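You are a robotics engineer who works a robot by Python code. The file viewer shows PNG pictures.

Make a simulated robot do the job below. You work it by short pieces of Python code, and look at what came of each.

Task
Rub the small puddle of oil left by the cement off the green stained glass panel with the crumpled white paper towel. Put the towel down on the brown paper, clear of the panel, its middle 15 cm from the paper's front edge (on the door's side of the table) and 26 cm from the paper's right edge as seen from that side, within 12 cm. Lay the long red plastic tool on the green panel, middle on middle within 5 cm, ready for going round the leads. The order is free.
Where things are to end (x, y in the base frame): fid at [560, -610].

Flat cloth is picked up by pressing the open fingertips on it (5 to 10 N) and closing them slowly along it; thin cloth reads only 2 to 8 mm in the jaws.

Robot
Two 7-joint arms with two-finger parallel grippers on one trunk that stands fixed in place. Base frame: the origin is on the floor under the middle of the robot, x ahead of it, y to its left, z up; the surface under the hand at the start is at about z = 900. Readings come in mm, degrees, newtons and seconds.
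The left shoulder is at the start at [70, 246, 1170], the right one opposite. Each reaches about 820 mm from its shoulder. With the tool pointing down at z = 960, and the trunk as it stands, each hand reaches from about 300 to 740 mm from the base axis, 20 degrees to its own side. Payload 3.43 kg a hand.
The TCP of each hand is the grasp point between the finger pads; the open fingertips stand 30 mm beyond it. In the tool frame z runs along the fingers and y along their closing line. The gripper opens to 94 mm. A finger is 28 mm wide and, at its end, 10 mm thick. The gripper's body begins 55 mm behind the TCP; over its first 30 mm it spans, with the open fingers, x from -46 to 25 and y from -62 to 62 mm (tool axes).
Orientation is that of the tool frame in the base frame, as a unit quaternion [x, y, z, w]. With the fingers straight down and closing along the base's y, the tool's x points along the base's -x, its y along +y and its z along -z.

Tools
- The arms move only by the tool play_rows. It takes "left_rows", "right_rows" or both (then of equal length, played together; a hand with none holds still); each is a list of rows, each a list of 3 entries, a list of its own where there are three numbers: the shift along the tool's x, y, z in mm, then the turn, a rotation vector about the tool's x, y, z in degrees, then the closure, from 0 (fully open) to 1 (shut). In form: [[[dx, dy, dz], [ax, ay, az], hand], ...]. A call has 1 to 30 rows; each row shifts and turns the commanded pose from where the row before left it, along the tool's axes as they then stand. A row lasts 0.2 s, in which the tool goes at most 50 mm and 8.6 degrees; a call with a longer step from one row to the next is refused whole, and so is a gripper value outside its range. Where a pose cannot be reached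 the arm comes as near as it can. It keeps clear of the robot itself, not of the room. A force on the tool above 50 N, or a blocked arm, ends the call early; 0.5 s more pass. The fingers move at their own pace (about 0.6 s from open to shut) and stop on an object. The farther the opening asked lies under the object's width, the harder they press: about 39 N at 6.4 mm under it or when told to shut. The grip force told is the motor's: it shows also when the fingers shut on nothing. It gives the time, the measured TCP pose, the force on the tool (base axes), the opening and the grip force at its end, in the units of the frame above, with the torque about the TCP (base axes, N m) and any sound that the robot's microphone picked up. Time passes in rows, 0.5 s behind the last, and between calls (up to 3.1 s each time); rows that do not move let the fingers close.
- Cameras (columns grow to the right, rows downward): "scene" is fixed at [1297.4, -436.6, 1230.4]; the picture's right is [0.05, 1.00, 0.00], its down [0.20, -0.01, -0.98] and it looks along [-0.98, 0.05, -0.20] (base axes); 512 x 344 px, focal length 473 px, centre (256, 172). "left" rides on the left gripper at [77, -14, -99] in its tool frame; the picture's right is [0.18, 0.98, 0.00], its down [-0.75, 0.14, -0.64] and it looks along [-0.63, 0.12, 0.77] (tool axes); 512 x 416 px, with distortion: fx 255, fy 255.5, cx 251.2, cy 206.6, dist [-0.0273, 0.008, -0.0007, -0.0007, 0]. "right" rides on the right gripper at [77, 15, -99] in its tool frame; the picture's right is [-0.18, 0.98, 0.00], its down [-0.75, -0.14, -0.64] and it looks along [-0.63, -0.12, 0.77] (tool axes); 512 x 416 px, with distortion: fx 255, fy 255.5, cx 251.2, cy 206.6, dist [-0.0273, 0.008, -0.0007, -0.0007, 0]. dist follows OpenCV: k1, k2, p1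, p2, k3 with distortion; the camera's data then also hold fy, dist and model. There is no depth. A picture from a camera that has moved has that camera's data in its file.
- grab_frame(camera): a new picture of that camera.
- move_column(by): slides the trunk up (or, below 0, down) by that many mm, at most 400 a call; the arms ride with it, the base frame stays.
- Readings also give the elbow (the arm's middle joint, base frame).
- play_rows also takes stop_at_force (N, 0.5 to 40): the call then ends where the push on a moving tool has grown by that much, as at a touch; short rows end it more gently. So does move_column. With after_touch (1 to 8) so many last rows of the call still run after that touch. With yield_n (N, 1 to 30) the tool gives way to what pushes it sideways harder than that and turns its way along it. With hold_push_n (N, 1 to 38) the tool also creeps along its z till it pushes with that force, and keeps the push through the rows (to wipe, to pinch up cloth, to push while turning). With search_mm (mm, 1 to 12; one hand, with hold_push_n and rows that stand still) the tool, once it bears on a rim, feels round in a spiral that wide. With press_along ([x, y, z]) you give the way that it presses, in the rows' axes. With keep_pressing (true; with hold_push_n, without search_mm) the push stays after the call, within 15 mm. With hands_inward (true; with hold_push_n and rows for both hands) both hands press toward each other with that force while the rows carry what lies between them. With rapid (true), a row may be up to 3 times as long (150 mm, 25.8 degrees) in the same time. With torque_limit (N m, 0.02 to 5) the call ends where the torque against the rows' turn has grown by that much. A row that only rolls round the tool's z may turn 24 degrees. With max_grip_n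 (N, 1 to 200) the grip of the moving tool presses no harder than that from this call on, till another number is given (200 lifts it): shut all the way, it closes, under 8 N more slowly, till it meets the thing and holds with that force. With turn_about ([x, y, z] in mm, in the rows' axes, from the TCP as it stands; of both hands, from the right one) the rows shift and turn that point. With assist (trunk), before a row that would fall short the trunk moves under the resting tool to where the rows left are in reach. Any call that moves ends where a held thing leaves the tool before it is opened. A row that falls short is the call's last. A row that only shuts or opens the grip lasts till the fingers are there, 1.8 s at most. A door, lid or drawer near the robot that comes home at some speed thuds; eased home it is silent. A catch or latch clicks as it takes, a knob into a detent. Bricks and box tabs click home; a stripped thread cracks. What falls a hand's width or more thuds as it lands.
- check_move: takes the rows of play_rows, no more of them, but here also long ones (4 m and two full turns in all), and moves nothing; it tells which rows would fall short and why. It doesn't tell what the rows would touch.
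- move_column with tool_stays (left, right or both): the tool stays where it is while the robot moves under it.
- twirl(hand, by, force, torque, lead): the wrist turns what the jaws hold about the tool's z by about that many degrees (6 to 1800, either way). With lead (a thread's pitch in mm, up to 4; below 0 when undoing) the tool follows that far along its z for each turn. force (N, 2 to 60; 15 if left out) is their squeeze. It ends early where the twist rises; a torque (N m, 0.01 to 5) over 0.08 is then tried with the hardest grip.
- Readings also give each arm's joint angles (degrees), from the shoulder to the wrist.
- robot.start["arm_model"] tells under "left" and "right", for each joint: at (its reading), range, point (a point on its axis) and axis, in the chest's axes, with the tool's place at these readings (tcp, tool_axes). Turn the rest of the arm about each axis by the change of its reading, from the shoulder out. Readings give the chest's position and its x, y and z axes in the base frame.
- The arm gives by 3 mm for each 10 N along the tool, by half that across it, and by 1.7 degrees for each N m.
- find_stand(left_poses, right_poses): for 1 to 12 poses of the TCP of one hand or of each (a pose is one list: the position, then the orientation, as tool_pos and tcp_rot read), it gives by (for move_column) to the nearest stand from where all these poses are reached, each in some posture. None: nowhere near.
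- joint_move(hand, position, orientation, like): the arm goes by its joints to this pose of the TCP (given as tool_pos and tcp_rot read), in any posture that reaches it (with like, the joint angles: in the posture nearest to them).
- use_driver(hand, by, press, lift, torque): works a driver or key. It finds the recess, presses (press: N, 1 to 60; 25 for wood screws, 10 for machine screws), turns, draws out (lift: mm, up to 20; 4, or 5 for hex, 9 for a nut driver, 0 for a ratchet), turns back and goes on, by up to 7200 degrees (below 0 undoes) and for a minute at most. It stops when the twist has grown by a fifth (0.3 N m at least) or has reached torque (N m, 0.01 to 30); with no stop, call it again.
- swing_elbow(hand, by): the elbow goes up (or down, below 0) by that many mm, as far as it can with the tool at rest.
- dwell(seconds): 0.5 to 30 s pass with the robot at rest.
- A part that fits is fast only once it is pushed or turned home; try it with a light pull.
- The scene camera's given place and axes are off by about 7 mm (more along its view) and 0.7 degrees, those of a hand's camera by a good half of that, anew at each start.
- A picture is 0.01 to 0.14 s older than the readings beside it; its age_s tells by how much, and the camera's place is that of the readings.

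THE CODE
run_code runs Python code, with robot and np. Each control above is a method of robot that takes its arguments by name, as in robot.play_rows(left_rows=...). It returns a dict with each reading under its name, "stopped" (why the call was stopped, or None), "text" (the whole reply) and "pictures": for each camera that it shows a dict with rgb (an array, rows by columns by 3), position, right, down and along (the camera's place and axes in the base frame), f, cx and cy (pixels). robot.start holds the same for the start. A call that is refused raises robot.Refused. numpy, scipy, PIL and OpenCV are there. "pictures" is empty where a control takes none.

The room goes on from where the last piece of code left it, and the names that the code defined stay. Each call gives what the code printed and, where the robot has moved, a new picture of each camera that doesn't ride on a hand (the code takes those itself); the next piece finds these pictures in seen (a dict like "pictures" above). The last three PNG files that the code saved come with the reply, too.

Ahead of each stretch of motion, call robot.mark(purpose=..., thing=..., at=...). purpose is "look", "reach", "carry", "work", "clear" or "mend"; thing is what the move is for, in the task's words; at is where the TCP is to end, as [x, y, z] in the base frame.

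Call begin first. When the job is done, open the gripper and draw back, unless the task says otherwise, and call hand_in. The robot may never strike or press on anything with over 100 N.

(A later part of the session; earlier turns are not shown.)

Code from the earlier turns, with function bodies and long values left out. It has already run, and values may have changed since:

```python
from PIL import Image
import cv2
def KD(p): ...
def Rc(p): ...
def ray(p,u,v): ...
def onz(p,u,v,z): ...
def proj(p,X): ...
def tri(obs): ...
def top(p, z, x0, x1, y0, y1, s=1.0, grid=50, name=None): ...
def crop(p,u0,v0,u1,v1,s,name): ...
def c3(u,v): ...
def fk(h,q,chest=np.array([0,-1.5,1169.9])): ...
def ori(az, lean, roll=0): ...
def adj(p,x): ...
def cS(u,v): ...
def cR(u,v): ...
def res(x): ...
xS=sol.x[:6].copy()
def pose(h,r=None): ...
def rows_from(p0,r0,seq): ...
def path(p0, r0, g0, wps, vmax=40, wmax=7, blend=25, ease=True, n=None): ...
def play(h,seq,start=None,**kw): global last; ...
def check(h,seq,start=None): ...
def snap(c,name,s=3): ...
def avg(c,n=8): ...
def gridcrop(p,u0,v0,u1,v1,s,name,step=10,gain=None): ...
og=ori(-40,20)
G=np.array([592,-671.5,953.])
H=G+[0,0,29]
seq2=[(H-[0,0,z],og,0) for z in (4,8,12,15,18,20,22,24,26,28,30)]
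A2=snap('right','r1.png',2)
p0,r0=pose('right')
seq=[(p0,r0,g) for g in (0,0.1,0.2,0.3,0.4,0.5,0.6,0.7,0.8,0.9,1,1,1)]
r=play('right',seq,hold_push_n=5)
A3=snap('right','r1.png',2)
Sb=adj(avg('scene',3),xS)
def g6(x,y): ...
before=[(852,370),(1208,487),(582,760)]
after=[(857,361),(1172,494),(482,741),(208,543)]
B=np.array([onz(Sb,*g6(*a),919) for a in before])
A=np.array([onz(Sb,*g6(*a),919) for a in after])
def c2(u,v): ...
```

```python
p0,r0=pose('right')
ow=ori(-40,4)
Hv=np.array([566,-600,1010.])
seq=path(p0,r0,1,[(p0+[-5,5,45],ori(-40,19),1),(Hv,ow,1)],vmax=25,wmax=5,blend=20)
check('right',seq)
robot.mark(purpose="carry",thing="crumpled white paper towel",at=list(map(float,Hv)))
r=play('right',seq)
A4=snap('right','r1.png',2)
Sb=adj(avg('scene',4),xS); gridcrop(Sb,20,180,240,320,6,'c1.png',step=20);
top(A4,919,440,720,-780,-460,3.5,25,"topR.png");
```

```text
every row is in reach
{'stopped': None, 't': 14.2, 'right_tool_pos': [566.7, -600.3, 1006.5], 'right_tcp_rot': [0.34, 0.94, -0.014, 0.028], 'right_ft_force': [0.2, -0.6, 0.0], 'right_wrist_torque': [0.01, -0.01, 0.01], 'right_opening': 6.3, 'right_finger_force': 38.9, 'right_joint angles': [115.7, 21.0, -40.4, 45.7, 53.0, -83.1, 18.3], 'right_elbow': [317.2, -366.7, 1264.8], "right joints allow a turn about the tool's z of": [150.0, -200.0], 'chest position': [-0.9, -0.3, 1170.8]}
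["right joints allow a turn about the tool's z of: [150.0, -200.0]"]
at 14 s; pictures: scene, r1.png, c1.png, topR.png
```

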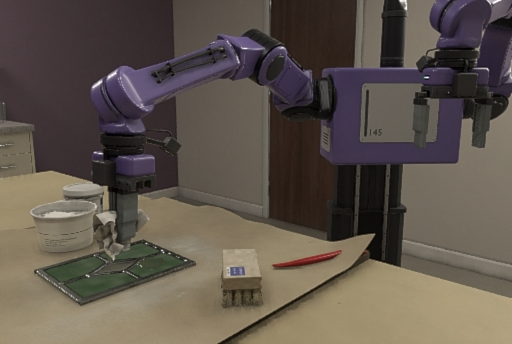

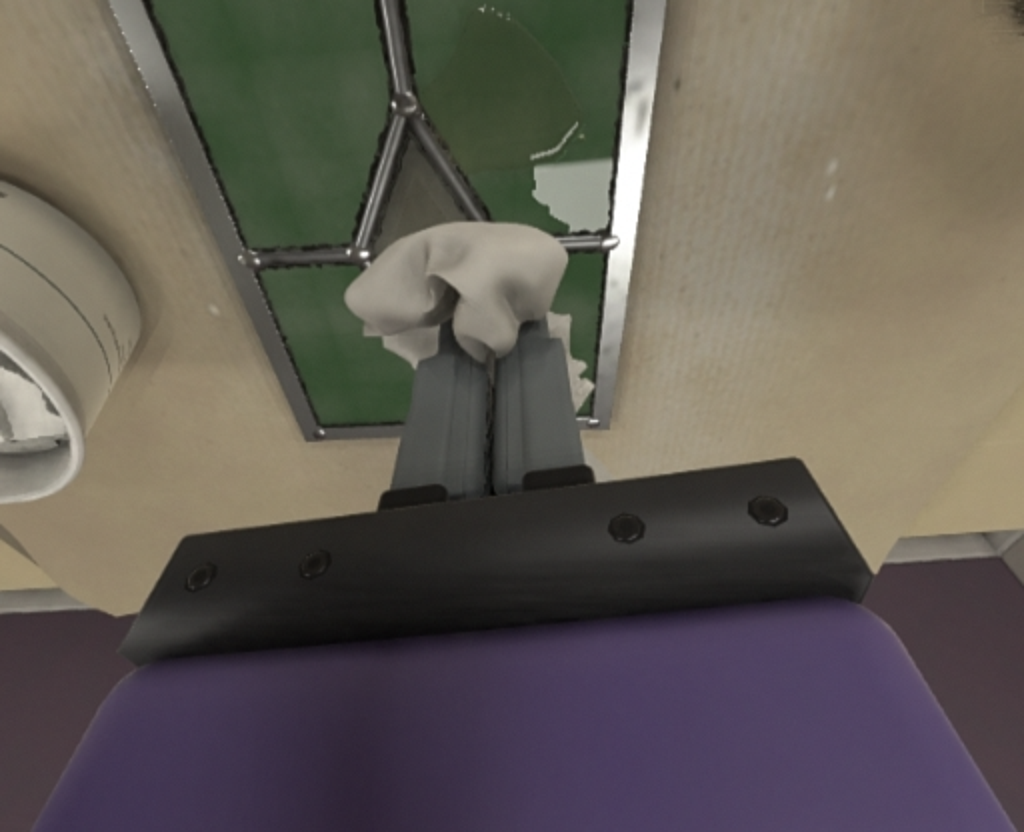

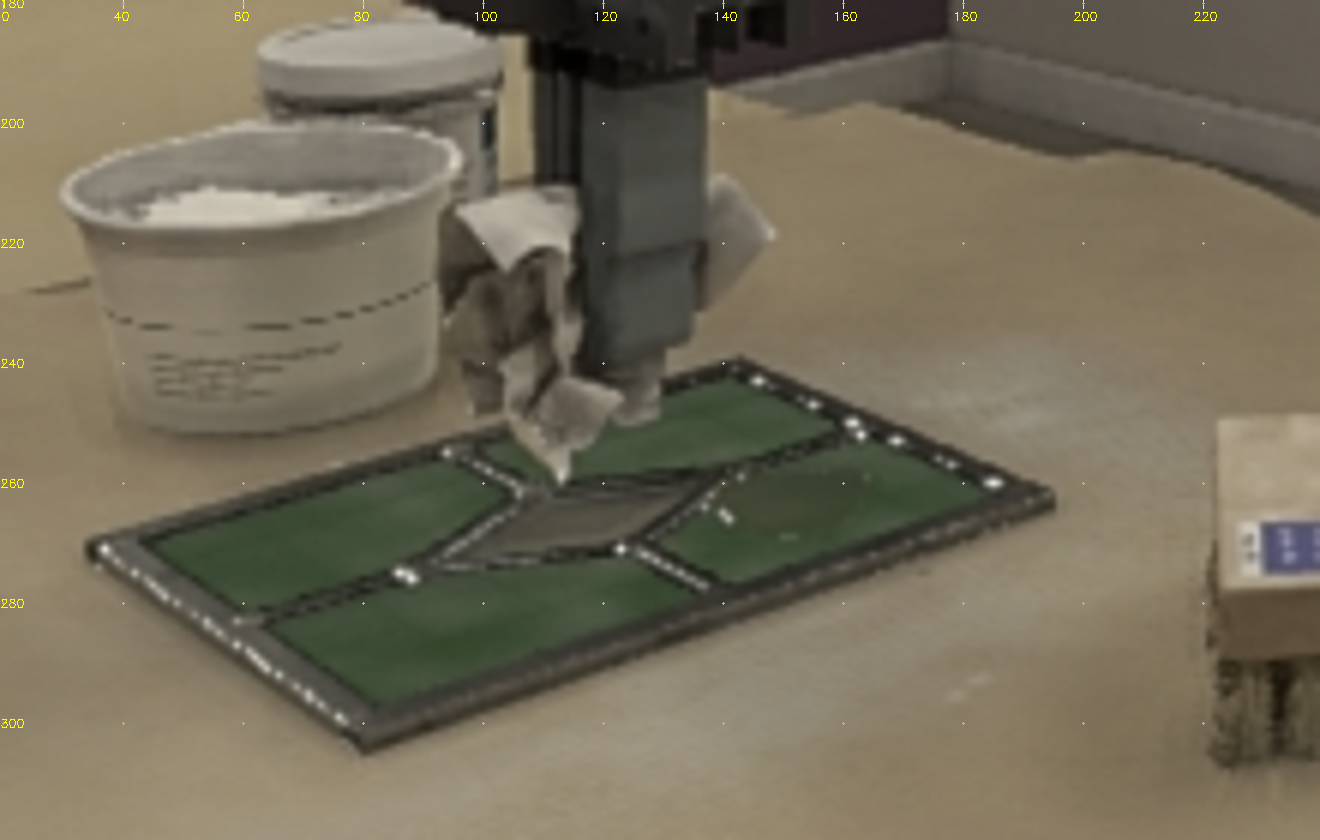

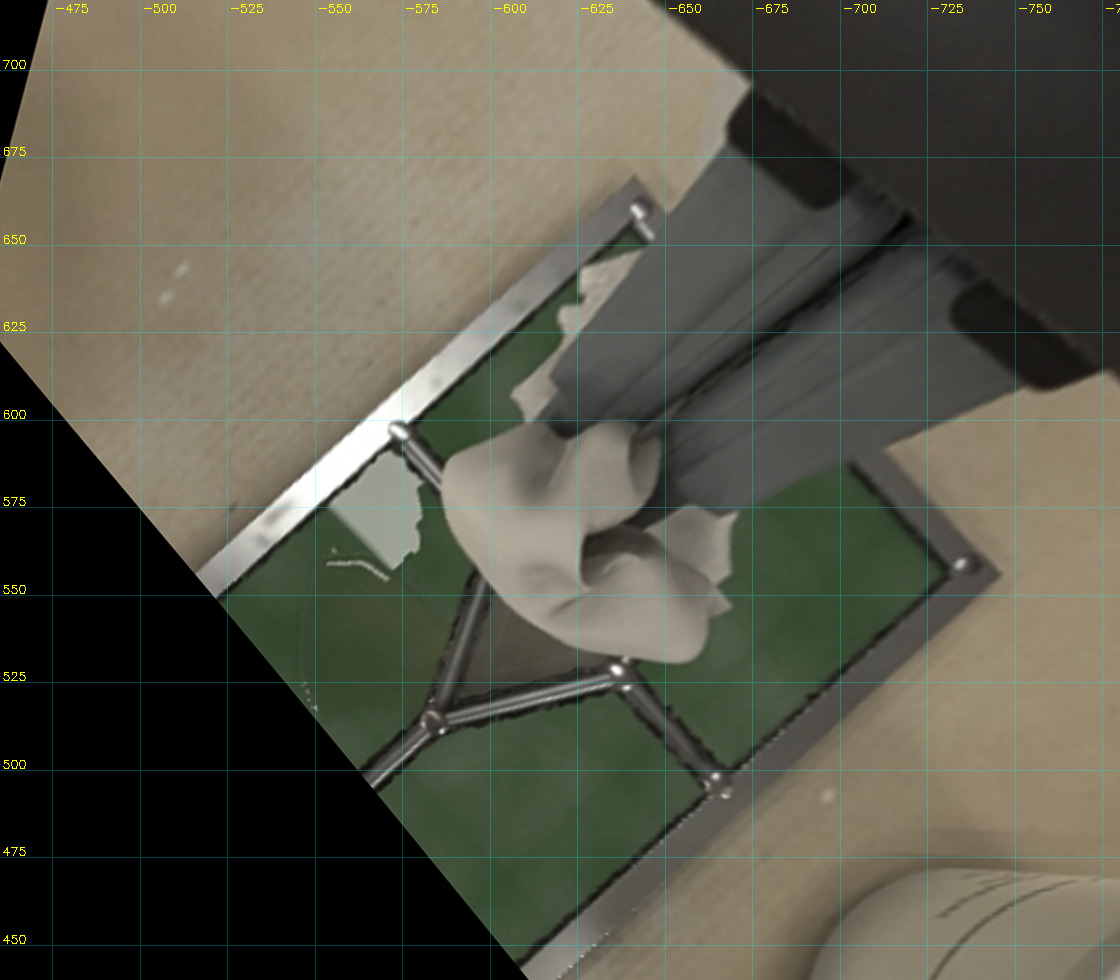

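```python
A4=avg('right',8)
def oilmap(p,name,z=918,box=(480,620,-650,-490),s=7,lo=0.68,hi=1.02):
    q=dict(p); a=cv2.GaussianBlur(p['rgb'].astype(np.float32),(0,0),0.7)
    rr=a[...,0]/(a[...,1]+1e-3); g=np.clip((rr-lo)/(hi-lo)*255,0,255).astype(np.uint8)
    q['rgb']=np.ascontiguousarray(cv2.applyColorMap(g,cv2.COLORMAP_VIRIDIS)[...,::-1]); return top(q,z,*box,s,10,name)
oilmap(A4,'oil.png')
gridcrop(Sb,85,200,165,275,14,'c1.png',step=10,gain=(20,180))
for a,b in [((113,260),(296,194)),((123,246),(294,190))]:
    print(tri([(Sb,*a),(A4,*b)]))
t,rr=pose('right')
print(proj(Sb,[t+rr.apply(v) for v in [(14,13,30),(-14,13,30),(-14,-13,30),(0,0,30)]]))
```

```text
(array([ 616.1, -606.9,  956.5]), [1.4, 1.4])
(array([ 600.2, -595.7,  973. ]), [2.6, 2.6])
[[134.34699388 236.01355854]
 [119.94896933 239.76087151]
 [109.4705733  236.26845482]
 [121.96949731 236.14038458]]
at 14 s; pictures: oil.png, c1.png
```

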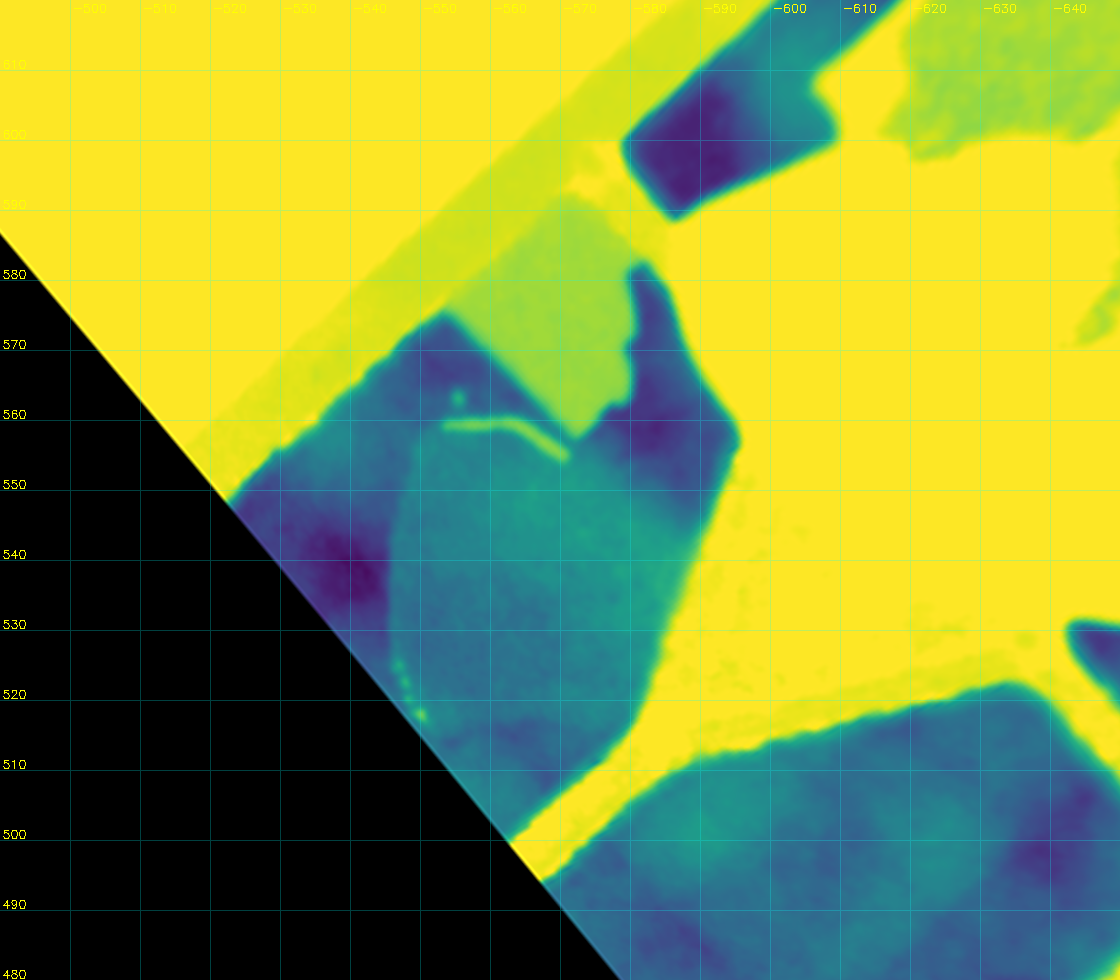

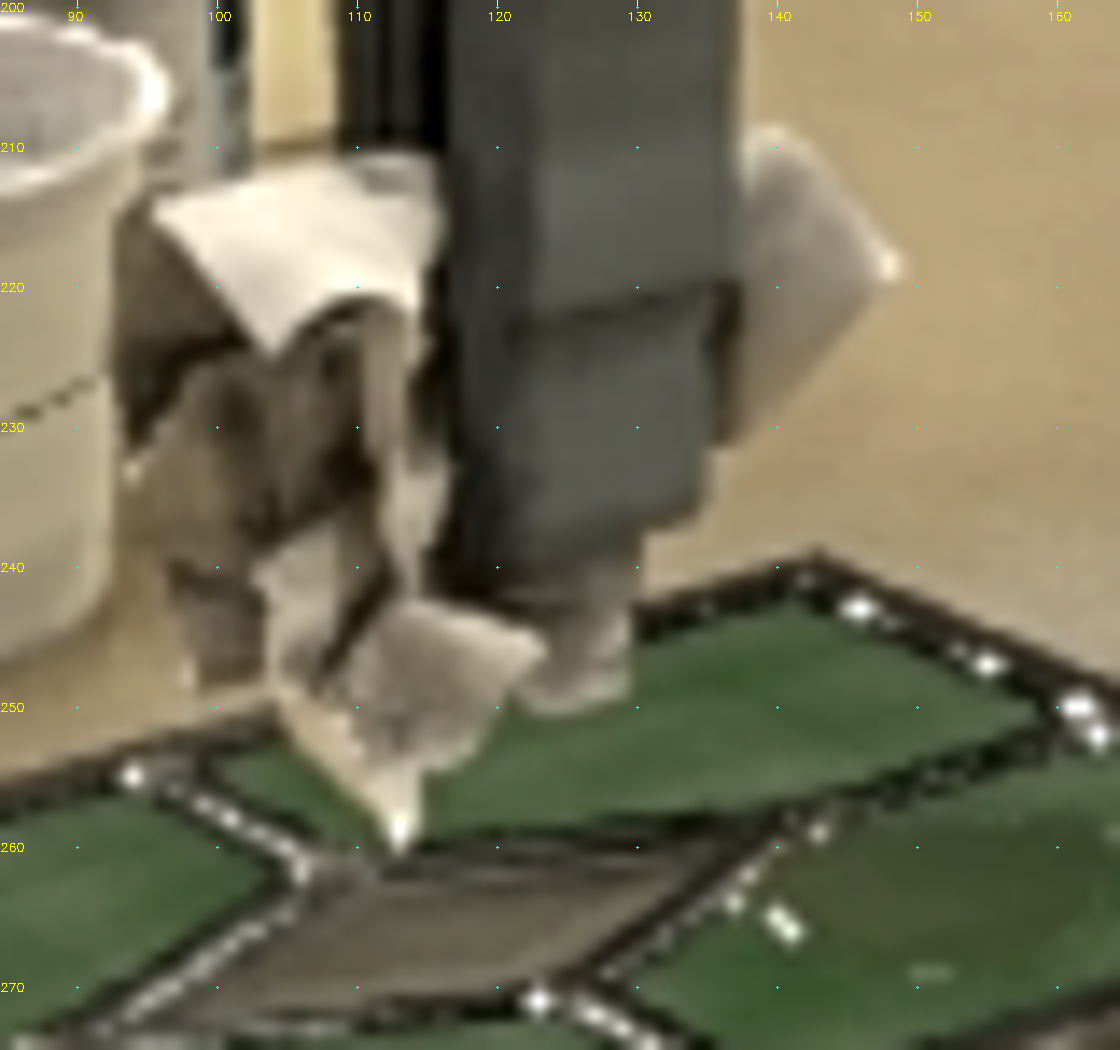

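```python
p0,r0=pose('right')
ow=ori(-40,2)
H=np.array([512,-559,976.])
robot.mark(purpose="work",thing="puddle of oil on the green stained glass panel",at=[527,-563,952])
seq=path(p0,r0,1,[(np.array([522,-565,998.]),ow,1),(H,ow,1)],vmax=22,blend=12)
seq2=[(H+[dx,-dx*0.27,-dz],ow,1) for dx,dz in ((3,4),(6,8),(9,12),(11,15),(13,17.5),(14,19.5),(15,21),(15,22.5),(15,24),(15,25.5),(15,27))]
r=play('right',seq)
if not r['stopped']:
    r=play('right',seq2,start=(H,ow),stop_at_force=2.5)
A5=snap('right','r1.png',2)
Sb=adj(avg('scene',4),xS); gridcrop(Sb,20,180,240,320,6,'c1.png',step=20);
```

```text
{'stopped': None, 't': 15.9, 'right_tool_pos': [512.7, -559.9, 973.3], 'right_tcp_rot': [0.343, 0.939, -0.007, 0.017], 'right_ft_force': [0.0, 0.5, -0.3], 'right_wrist_torque': [-0.02, 0.02, 0.02], 'right_opening': 6.3, 'right_finger_force': 38.9, 'right_joint angles': [124.4, 11.0, -42.8, 74.2, 52.9, -67.8, 5.2], 'right_elbow': [315.8, -321.5, 1314.5], "right joints allow a turn about the tool's z of": [170.0, -230.0], 'chest position': [-1.0, -0.0, 1170.5]}
["right joints allow a turn about the tool's z of: [170.0, -230.0]"]
{'stopped': "stopped in row 11 (right hand): the force on the tool changed by as much as was asked; the commanded pose now lies on the row's line, as far along as the tool got", 't': 18.8, 'right_tool_pos': [527.2, -563.4, 950.9], 'right_tcp_rot': [0.343, 0.939, -0.007, 0.017], 'right_ft_force': [0.1, 0.1, 1.8], 'right_wrist_torque': [0.0, -0.03, 0.01], 'right_opening': 6.3, 'right_finger_force': 39.1, 'right_joint angles': [119.7, 13.4, -41.0, 68.5, 52.9, -67.7, 6.9], 'right_elbow': [322.2, -333.1, 1287.6], "right joints allow a turn about the tool's z of": [170.0, -230.0], 'chest position': [-1.0, 0.1, 1170.4]}
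["right joints allow a turn about the tool's z of: [170.0, -230.0]", "stopped in row 11 (right hand): the force on the tool changed by as much as was asked; the commanded pose now lies on the row's line, as far along as the tool got"]
at 19 s; pictures: scene, r1.png, c1.png
```

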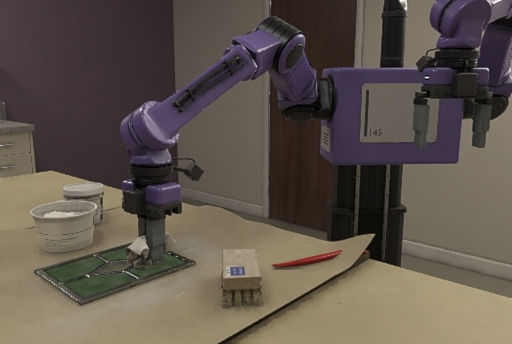

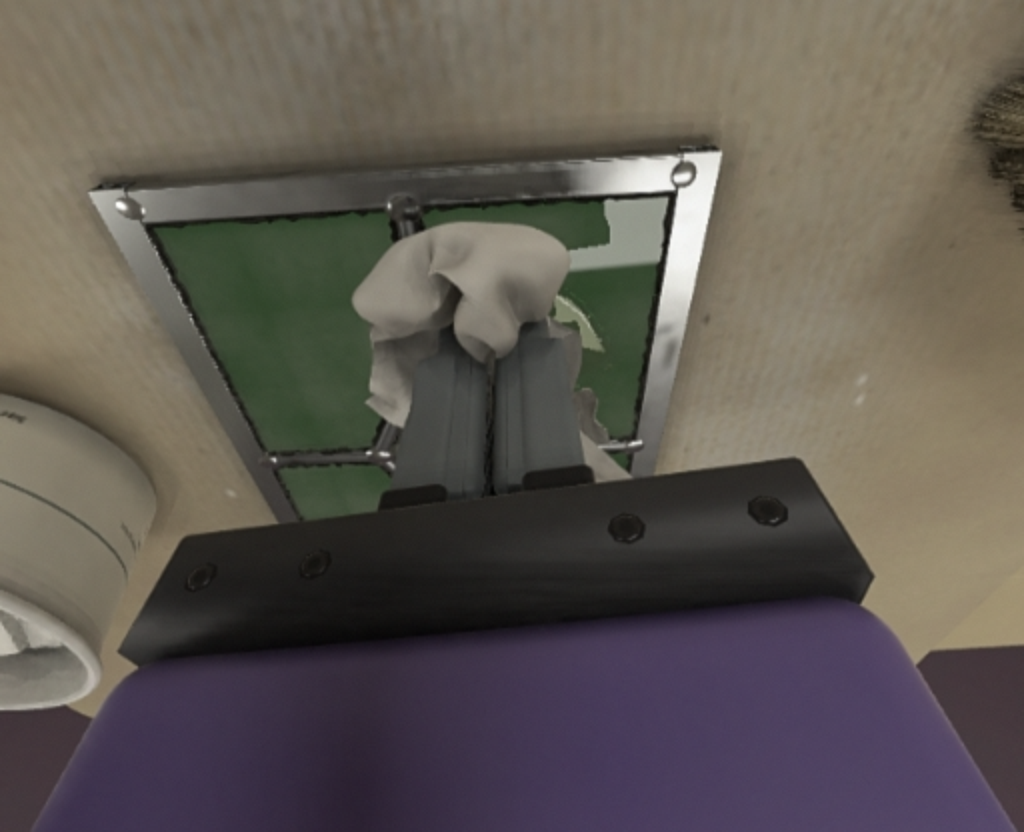

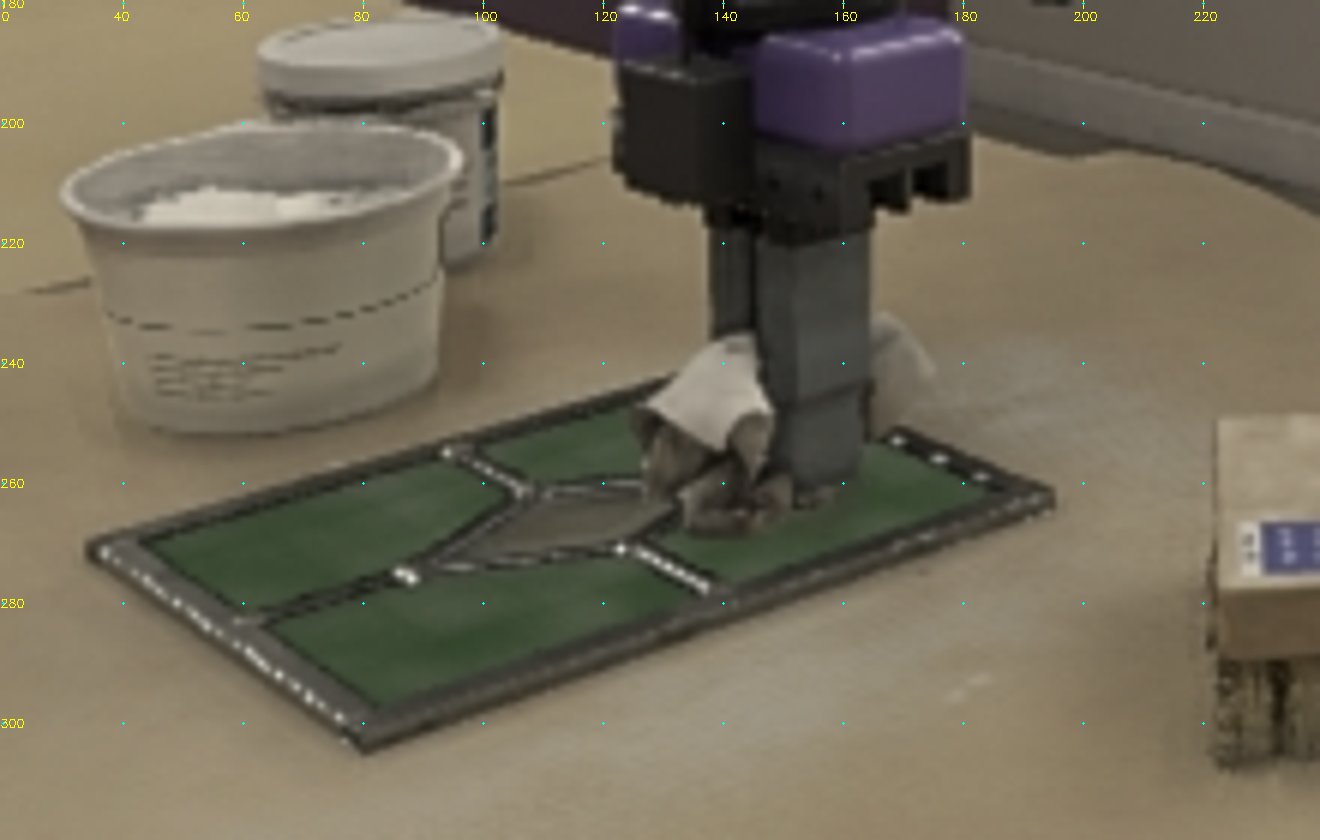

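```python
p0,r0=pose('right')
C=np.array([528,-561,p0[2]])
seq=[]
for i in range(1,25):
    rad=min(18,6*i); a=np.radians(60+30*i)
    c=C if i>=3 else p0+(C-p0)*i/3
    seq.append((c+rad*np.array([np.cos(a),np.sin(a),0]),r0,1))
robot.mark(purpose="work",thing="puddle of oil on the green stained glass panel",at=list(map(float,seq[-1][0])))
r=play('right',seq,hold_push_n=2.5)
A6=snap('right','r1.png',2)
Sb=adj(avg('scene',4),xS); gridcrop(Sb,20,180,240,320,6,'c1.png',step=20);
```

```text
{'stopped': None, 't': 24.2, 'right_tool_pos': [536.1, -546.4, 950.5], 'right_tcp_rot': [0.344, 0.939, -0.008, 0.018], 'right_ft_force': [0.5, 0.4, 2.6], 'right_wrist_torque': [-0.01, 0.0, -0.02], 'right_opening': 6.3, 'right_finger_force': 39.4, 'right_joint angles': [120.6, 12.4, -38.2, 69.2, 49.9, -66.3, 9.6], 'right_elbow': [321.4, -328.4, 1292.8], "right joints allow a turn about the tool's z of": [170.0, -230.0], 'chest position': [-0.8, -0.1, 1169.6]}
["right joints allow a turn about the tool's z of: [170.0, -230.0]"]
at 25 s; pictures: scene, r1.png, c1.png
```

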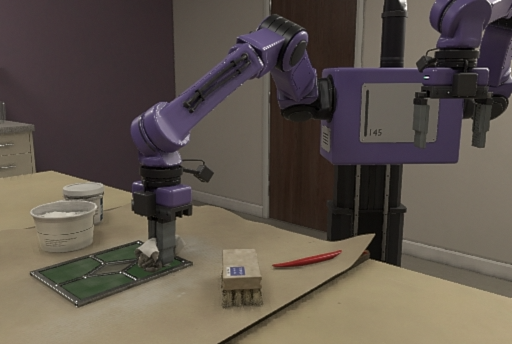

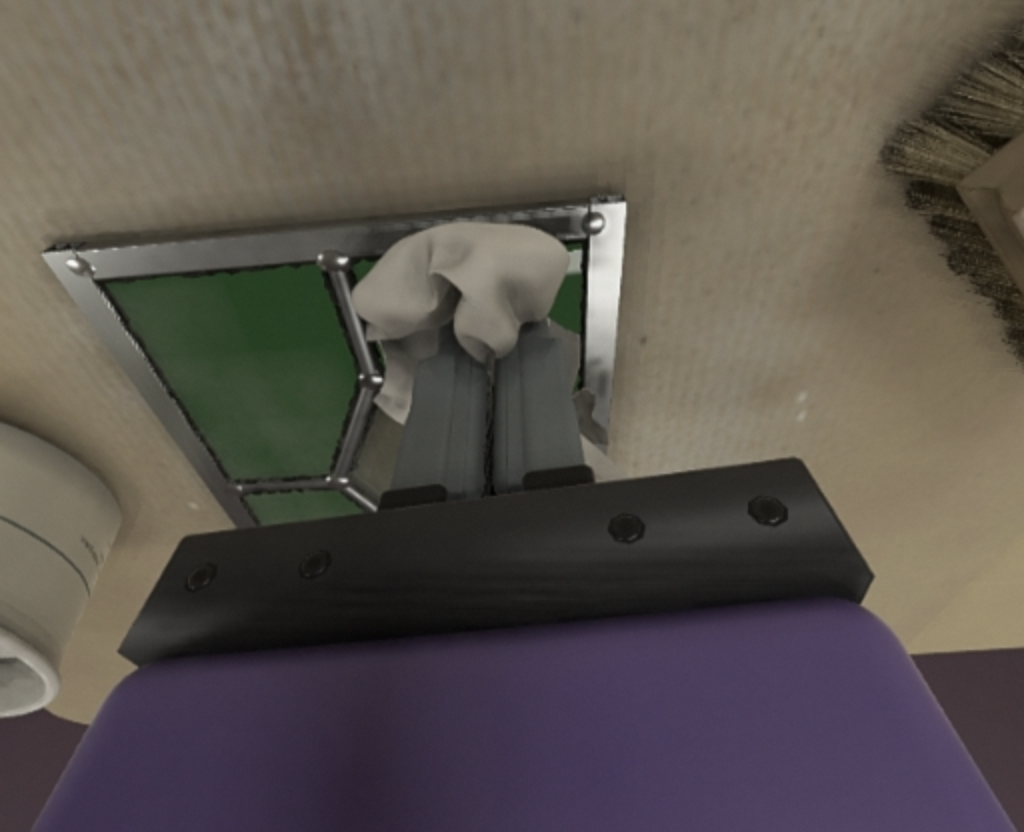

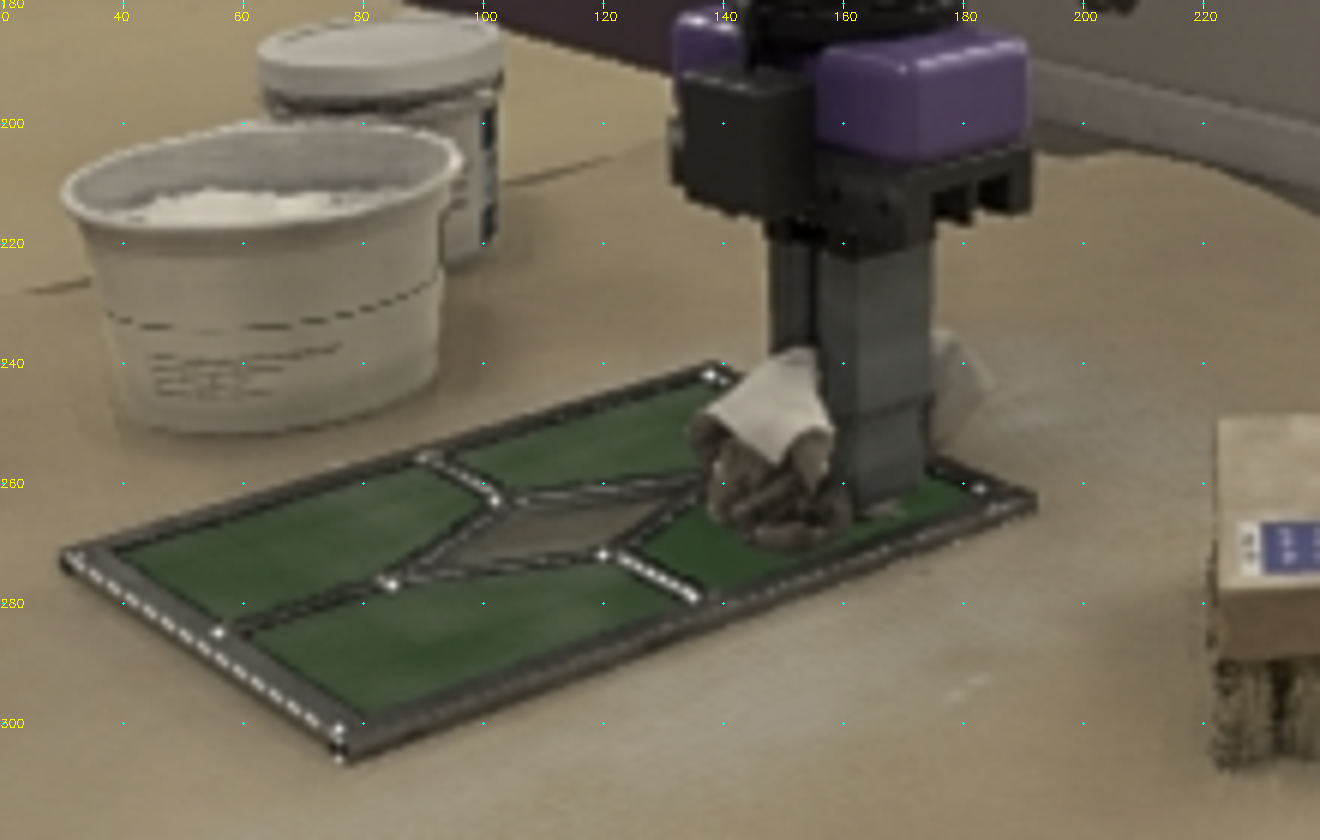

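```python
p0,r0=pose('right')
Hv=np.array([540,-552,1050.])
robot.mark(purpose="carry",thing="crumpled white paper towel",at=list(map(float,Hv)))
r=play('right',path(p0,r0,1,[(Hv,ori(-40,0),1)],vmax=28))
A7=avg('right',8)
Image.fromarray(A7['rgb'][:260,90:420]).resize((1320,1040),Image.BICUBIC).save('r1.png')
Sb=adj(avg('scene',8),xS); gridcrop(Sb,20,220,210,315,7,'c1.png',step=20,gain=(20,160));
oilmap(A7,'oil.png');
```

```text
{'stopped': None, 't': 26.1, 'right_tool_pos': [539.7, -550.5, 1048.6], 'right_tcp_rot': [0.34, 0.941, 0.001, 0.001], 'right_ft_force': [-0.6, 0.2, -0.4], 'right_wrist_torque': [0.03, 0.01, 0.0], 'right_opening': 6.3, 'right_finger_force': 38.9, 'right_joint angles': [128.8, 13.6, -39.7, 62.7, 48.2, -83.3, 19.1], 'right_elbow': [298.1, -331.2, 1324.2], "right joints allow a turn about the tool's z of": [160.0, -230.0], 'chest position': [-0.5, -0.6, 1169.6]}
["right joints allow a turn about the tool's z of: [160.0, -230.0]"]
at 26 s; pictures: scene, r1.png, c1.png, oil.png
```

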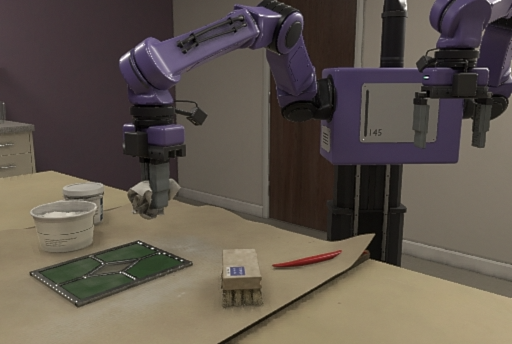

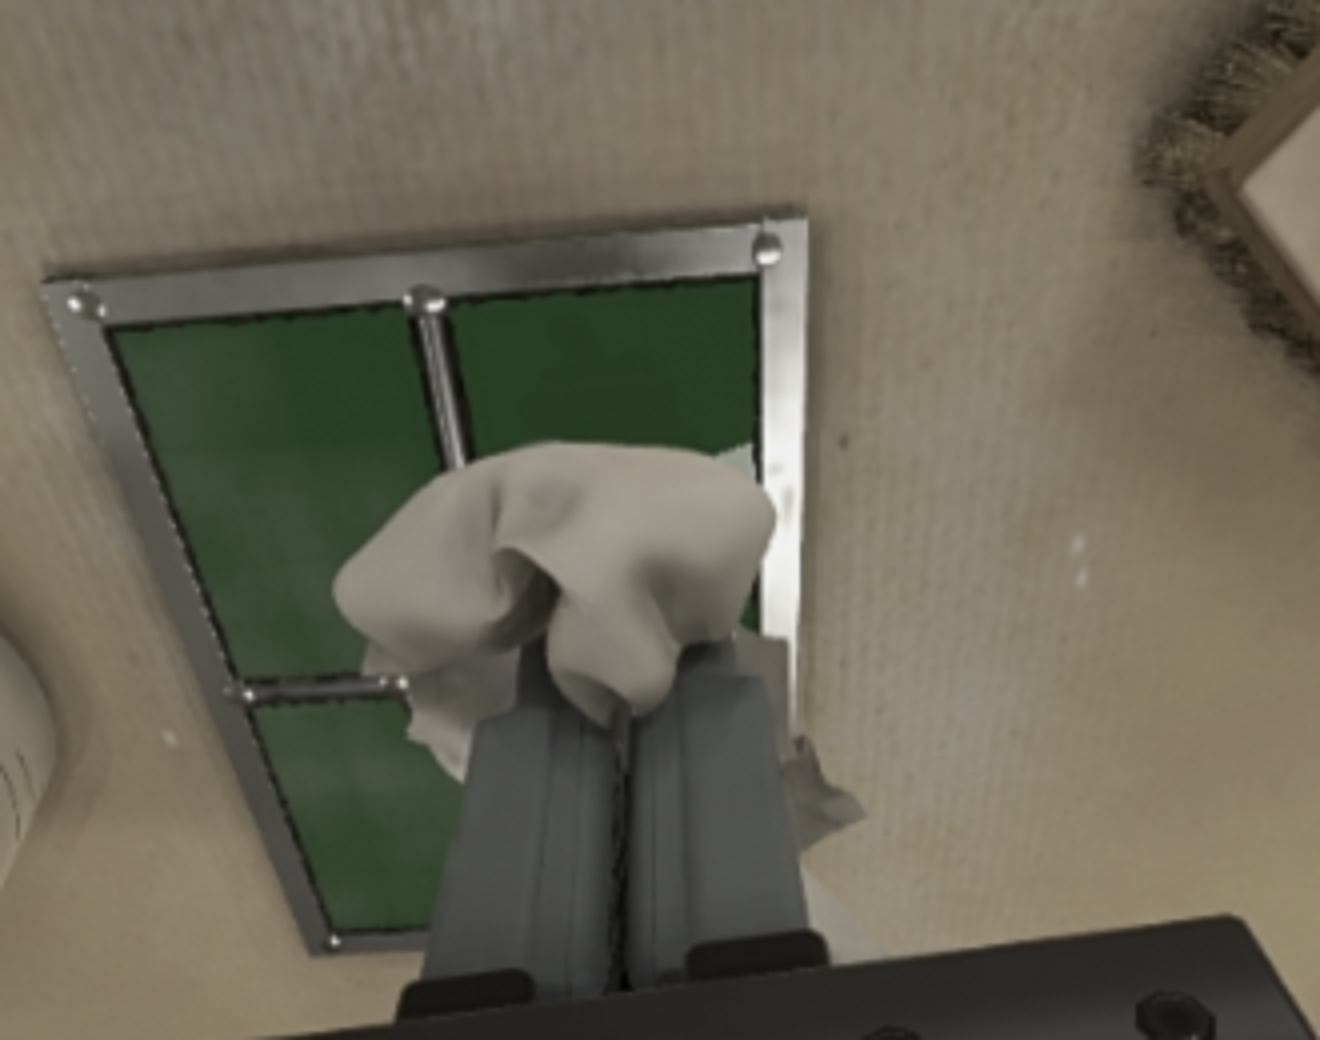

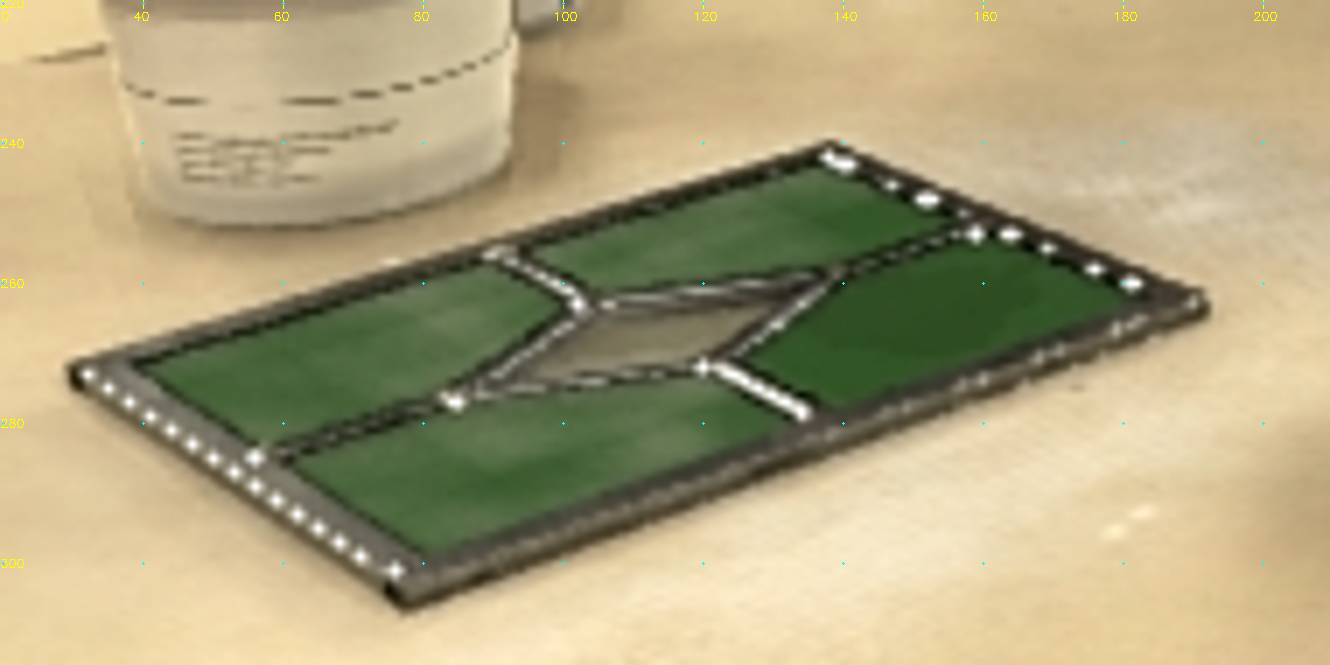

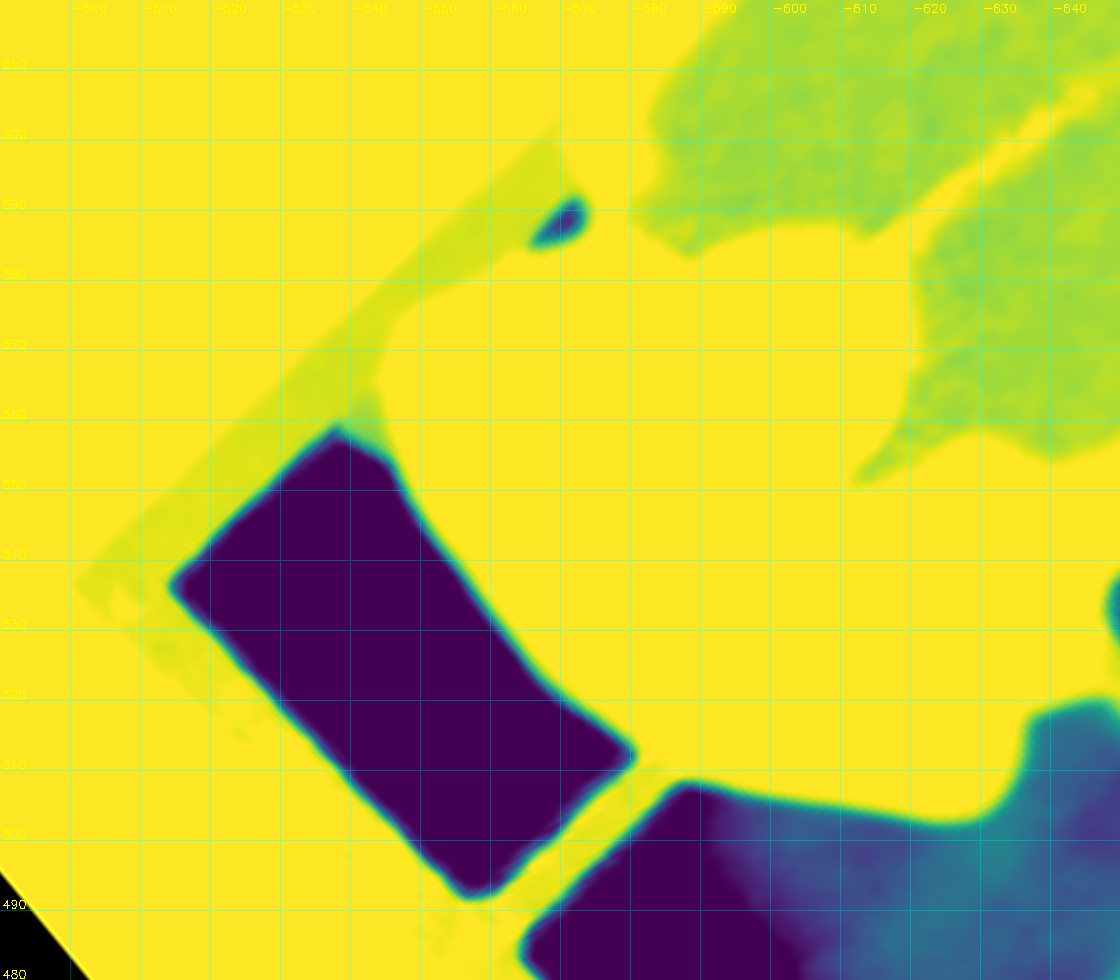

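```python
def avgf(c,n=16):
    ps=[robot.grab_frame(camera=c)['pictures'][c] for _ in range(n)]
    p=dict(ps[-1]); p['f32']=np.mean([q['rgb'].astype(np.float32) for q in ps],0); return p
Sf=adj(avgf('scene',24),xS); Af=avgf('right',24)
def enh(p,u0,v0,u1,v1,s,name,ref,k=8):
    a=p['f32'][v0:v1,u0:u1]; m=p['f32'][ref[1]-1:ref[1]+2,ref[0]-1:ref[0]+2].mean((0,1)); print(m)
    b=np.clip(128+(a-m)*k,0,255).astype(np.uint8)
    Image.fromarray(b).resize(((u1-u0)*s,(v1-v0)*s),Image.BICUBIC).save(name)
enh(Sf,105,235,195,290,14,'c1.png',(165,264))
enh(Af,150,55,300,135,9,'c2.png',(215,83),14)
print(Sf['f32'][258:270:2,140:172:4].round())
```

```text
[46.425922 64.893524 39.972218]
[38.916664 61.967598 34.462967]
[[[63. 64. 54.]
  [39. 45. 34.]
  [48. 60. 41.]
  [49. 66. 43.]
  [46. 63. 39.]
  [46. 63. 39.]
  [45. 62. 38.]
  [49. 65. 42.]]

 [[37. 44. 31.]
  [46. 59. 39.]
  [46. 63. 40.]
  [46. 63. 39.]
  [46. 63. 39.]
  [46. 63. 39.]
  [46. 63. 39.]
  [47. 66. 41.]]

 [[47. 61. 41.]
  [46. 63. 40.]
  [46. 63. 39.]
  [46. 63. 39.]
  [46. 63. 39.]
  [45. 62. 38.]
  [45. 62. 38.]
  [47. 65. 40.]]

 [[46. 63. 39.]
  [46. 63. 40.]
  [46. 63. 39.]
  [45. 62. 38.]
  [45. 62. 38.]
  [45. 62. 39.]
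  [46. 64. 40.]
  [48. 67. 42.]]

 [[47. 64. 40.]
  [46. 63. 40.]
  [46. 63. 39.]
  [45. 62. 38.]
  [45. 62. 38.]
  [45. 62. 38.]
  [47. 66. 41.]
  [49. 66. 42.]]

 [[46. 63. 39.]
  [45. 63. 39.]
  [45. 62. 38.]
  [45. 62. 38.]
  [45. 62. 38.]
  [45. 62. 38.]
  [50. 65. 44.]
  [48. 54. 42.]]]
at 26 s; pictures: c1.png, c2.png
```

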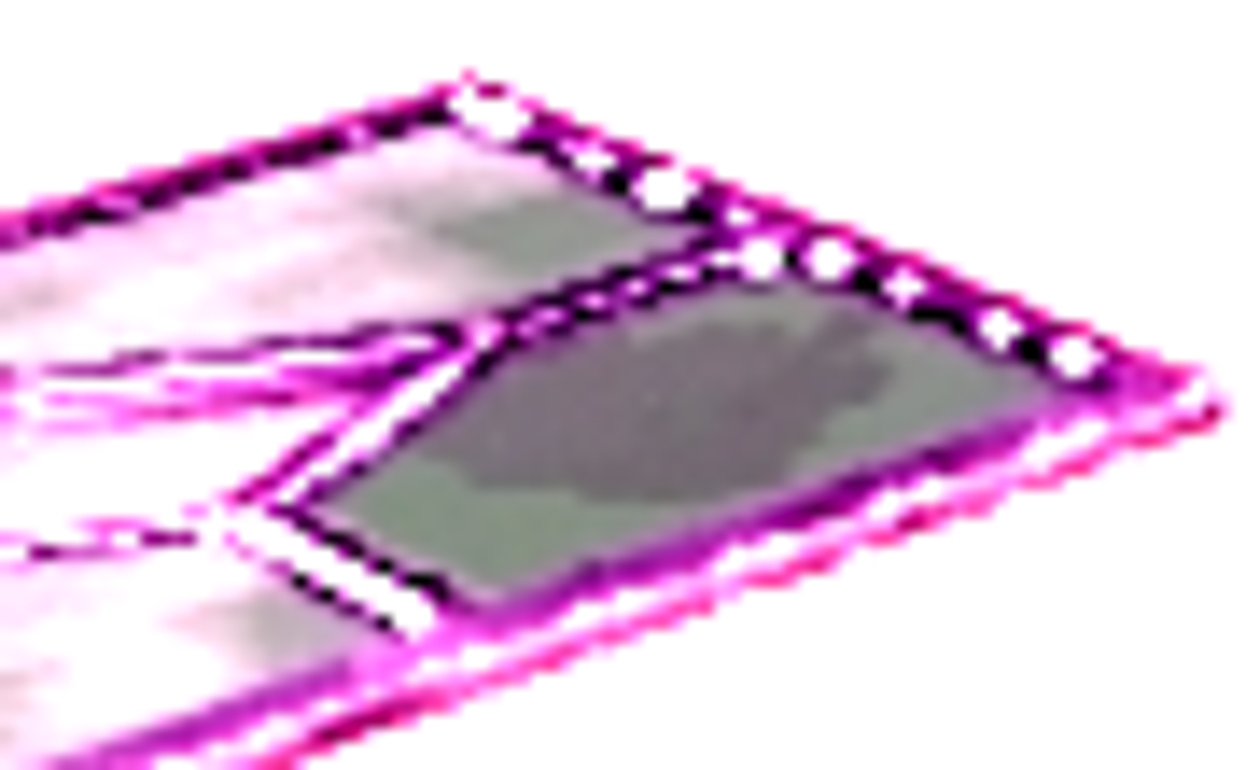

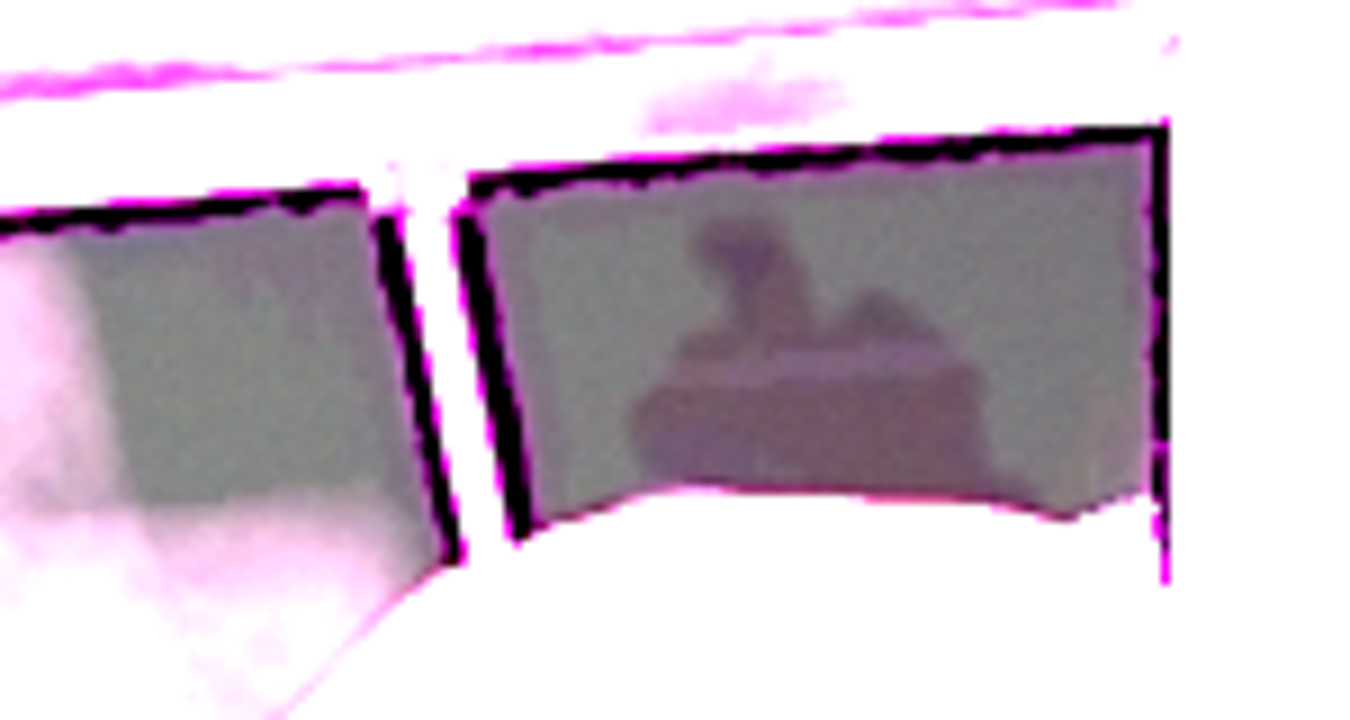

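```python
def entop(p,ref,k,name,z=917.5,box=(480,620,-650,-490),s=7):
    m=p['f32'][ref[1]-1:ref[1]+2,ref[0]-1:ref[0]+2].mean((0,1)); q=dict(p)
    q['rgb']=np.clip(128+(p['f32']-m)*k,0,255).astype(np.uint8); return top(q,z,*box,s,10,name)
entop(Sf,(165,264),8,'c1.png'); entop(Af,(215,83),14,'c2.png')
def h4(x,y): return 90+(x+.5)/4-.5,(y+.5)/4-.5
cs=np.array([onz(A7,*h4(*a),920) for a in [(45,284),(808,220),(312,953)]]); print(cs.round(), (cs[1]+cs[2])/2, np.degrees(np.arctan2(*(cs[2]-cs[0])[[1,0]])))
gridcrop(Sb,110,165,200,230,12,'r1.png',gain=(20,180));
```

```text
[[ 426. -606.  920.]
 [ 537. -500.  920.]
 [ 561. -749.  920.]] [ 548.95938842 -624.08310199  920.        ] -46.50914221636516
at 26 s; pictures: c1.png, c2.png, r1.png
```

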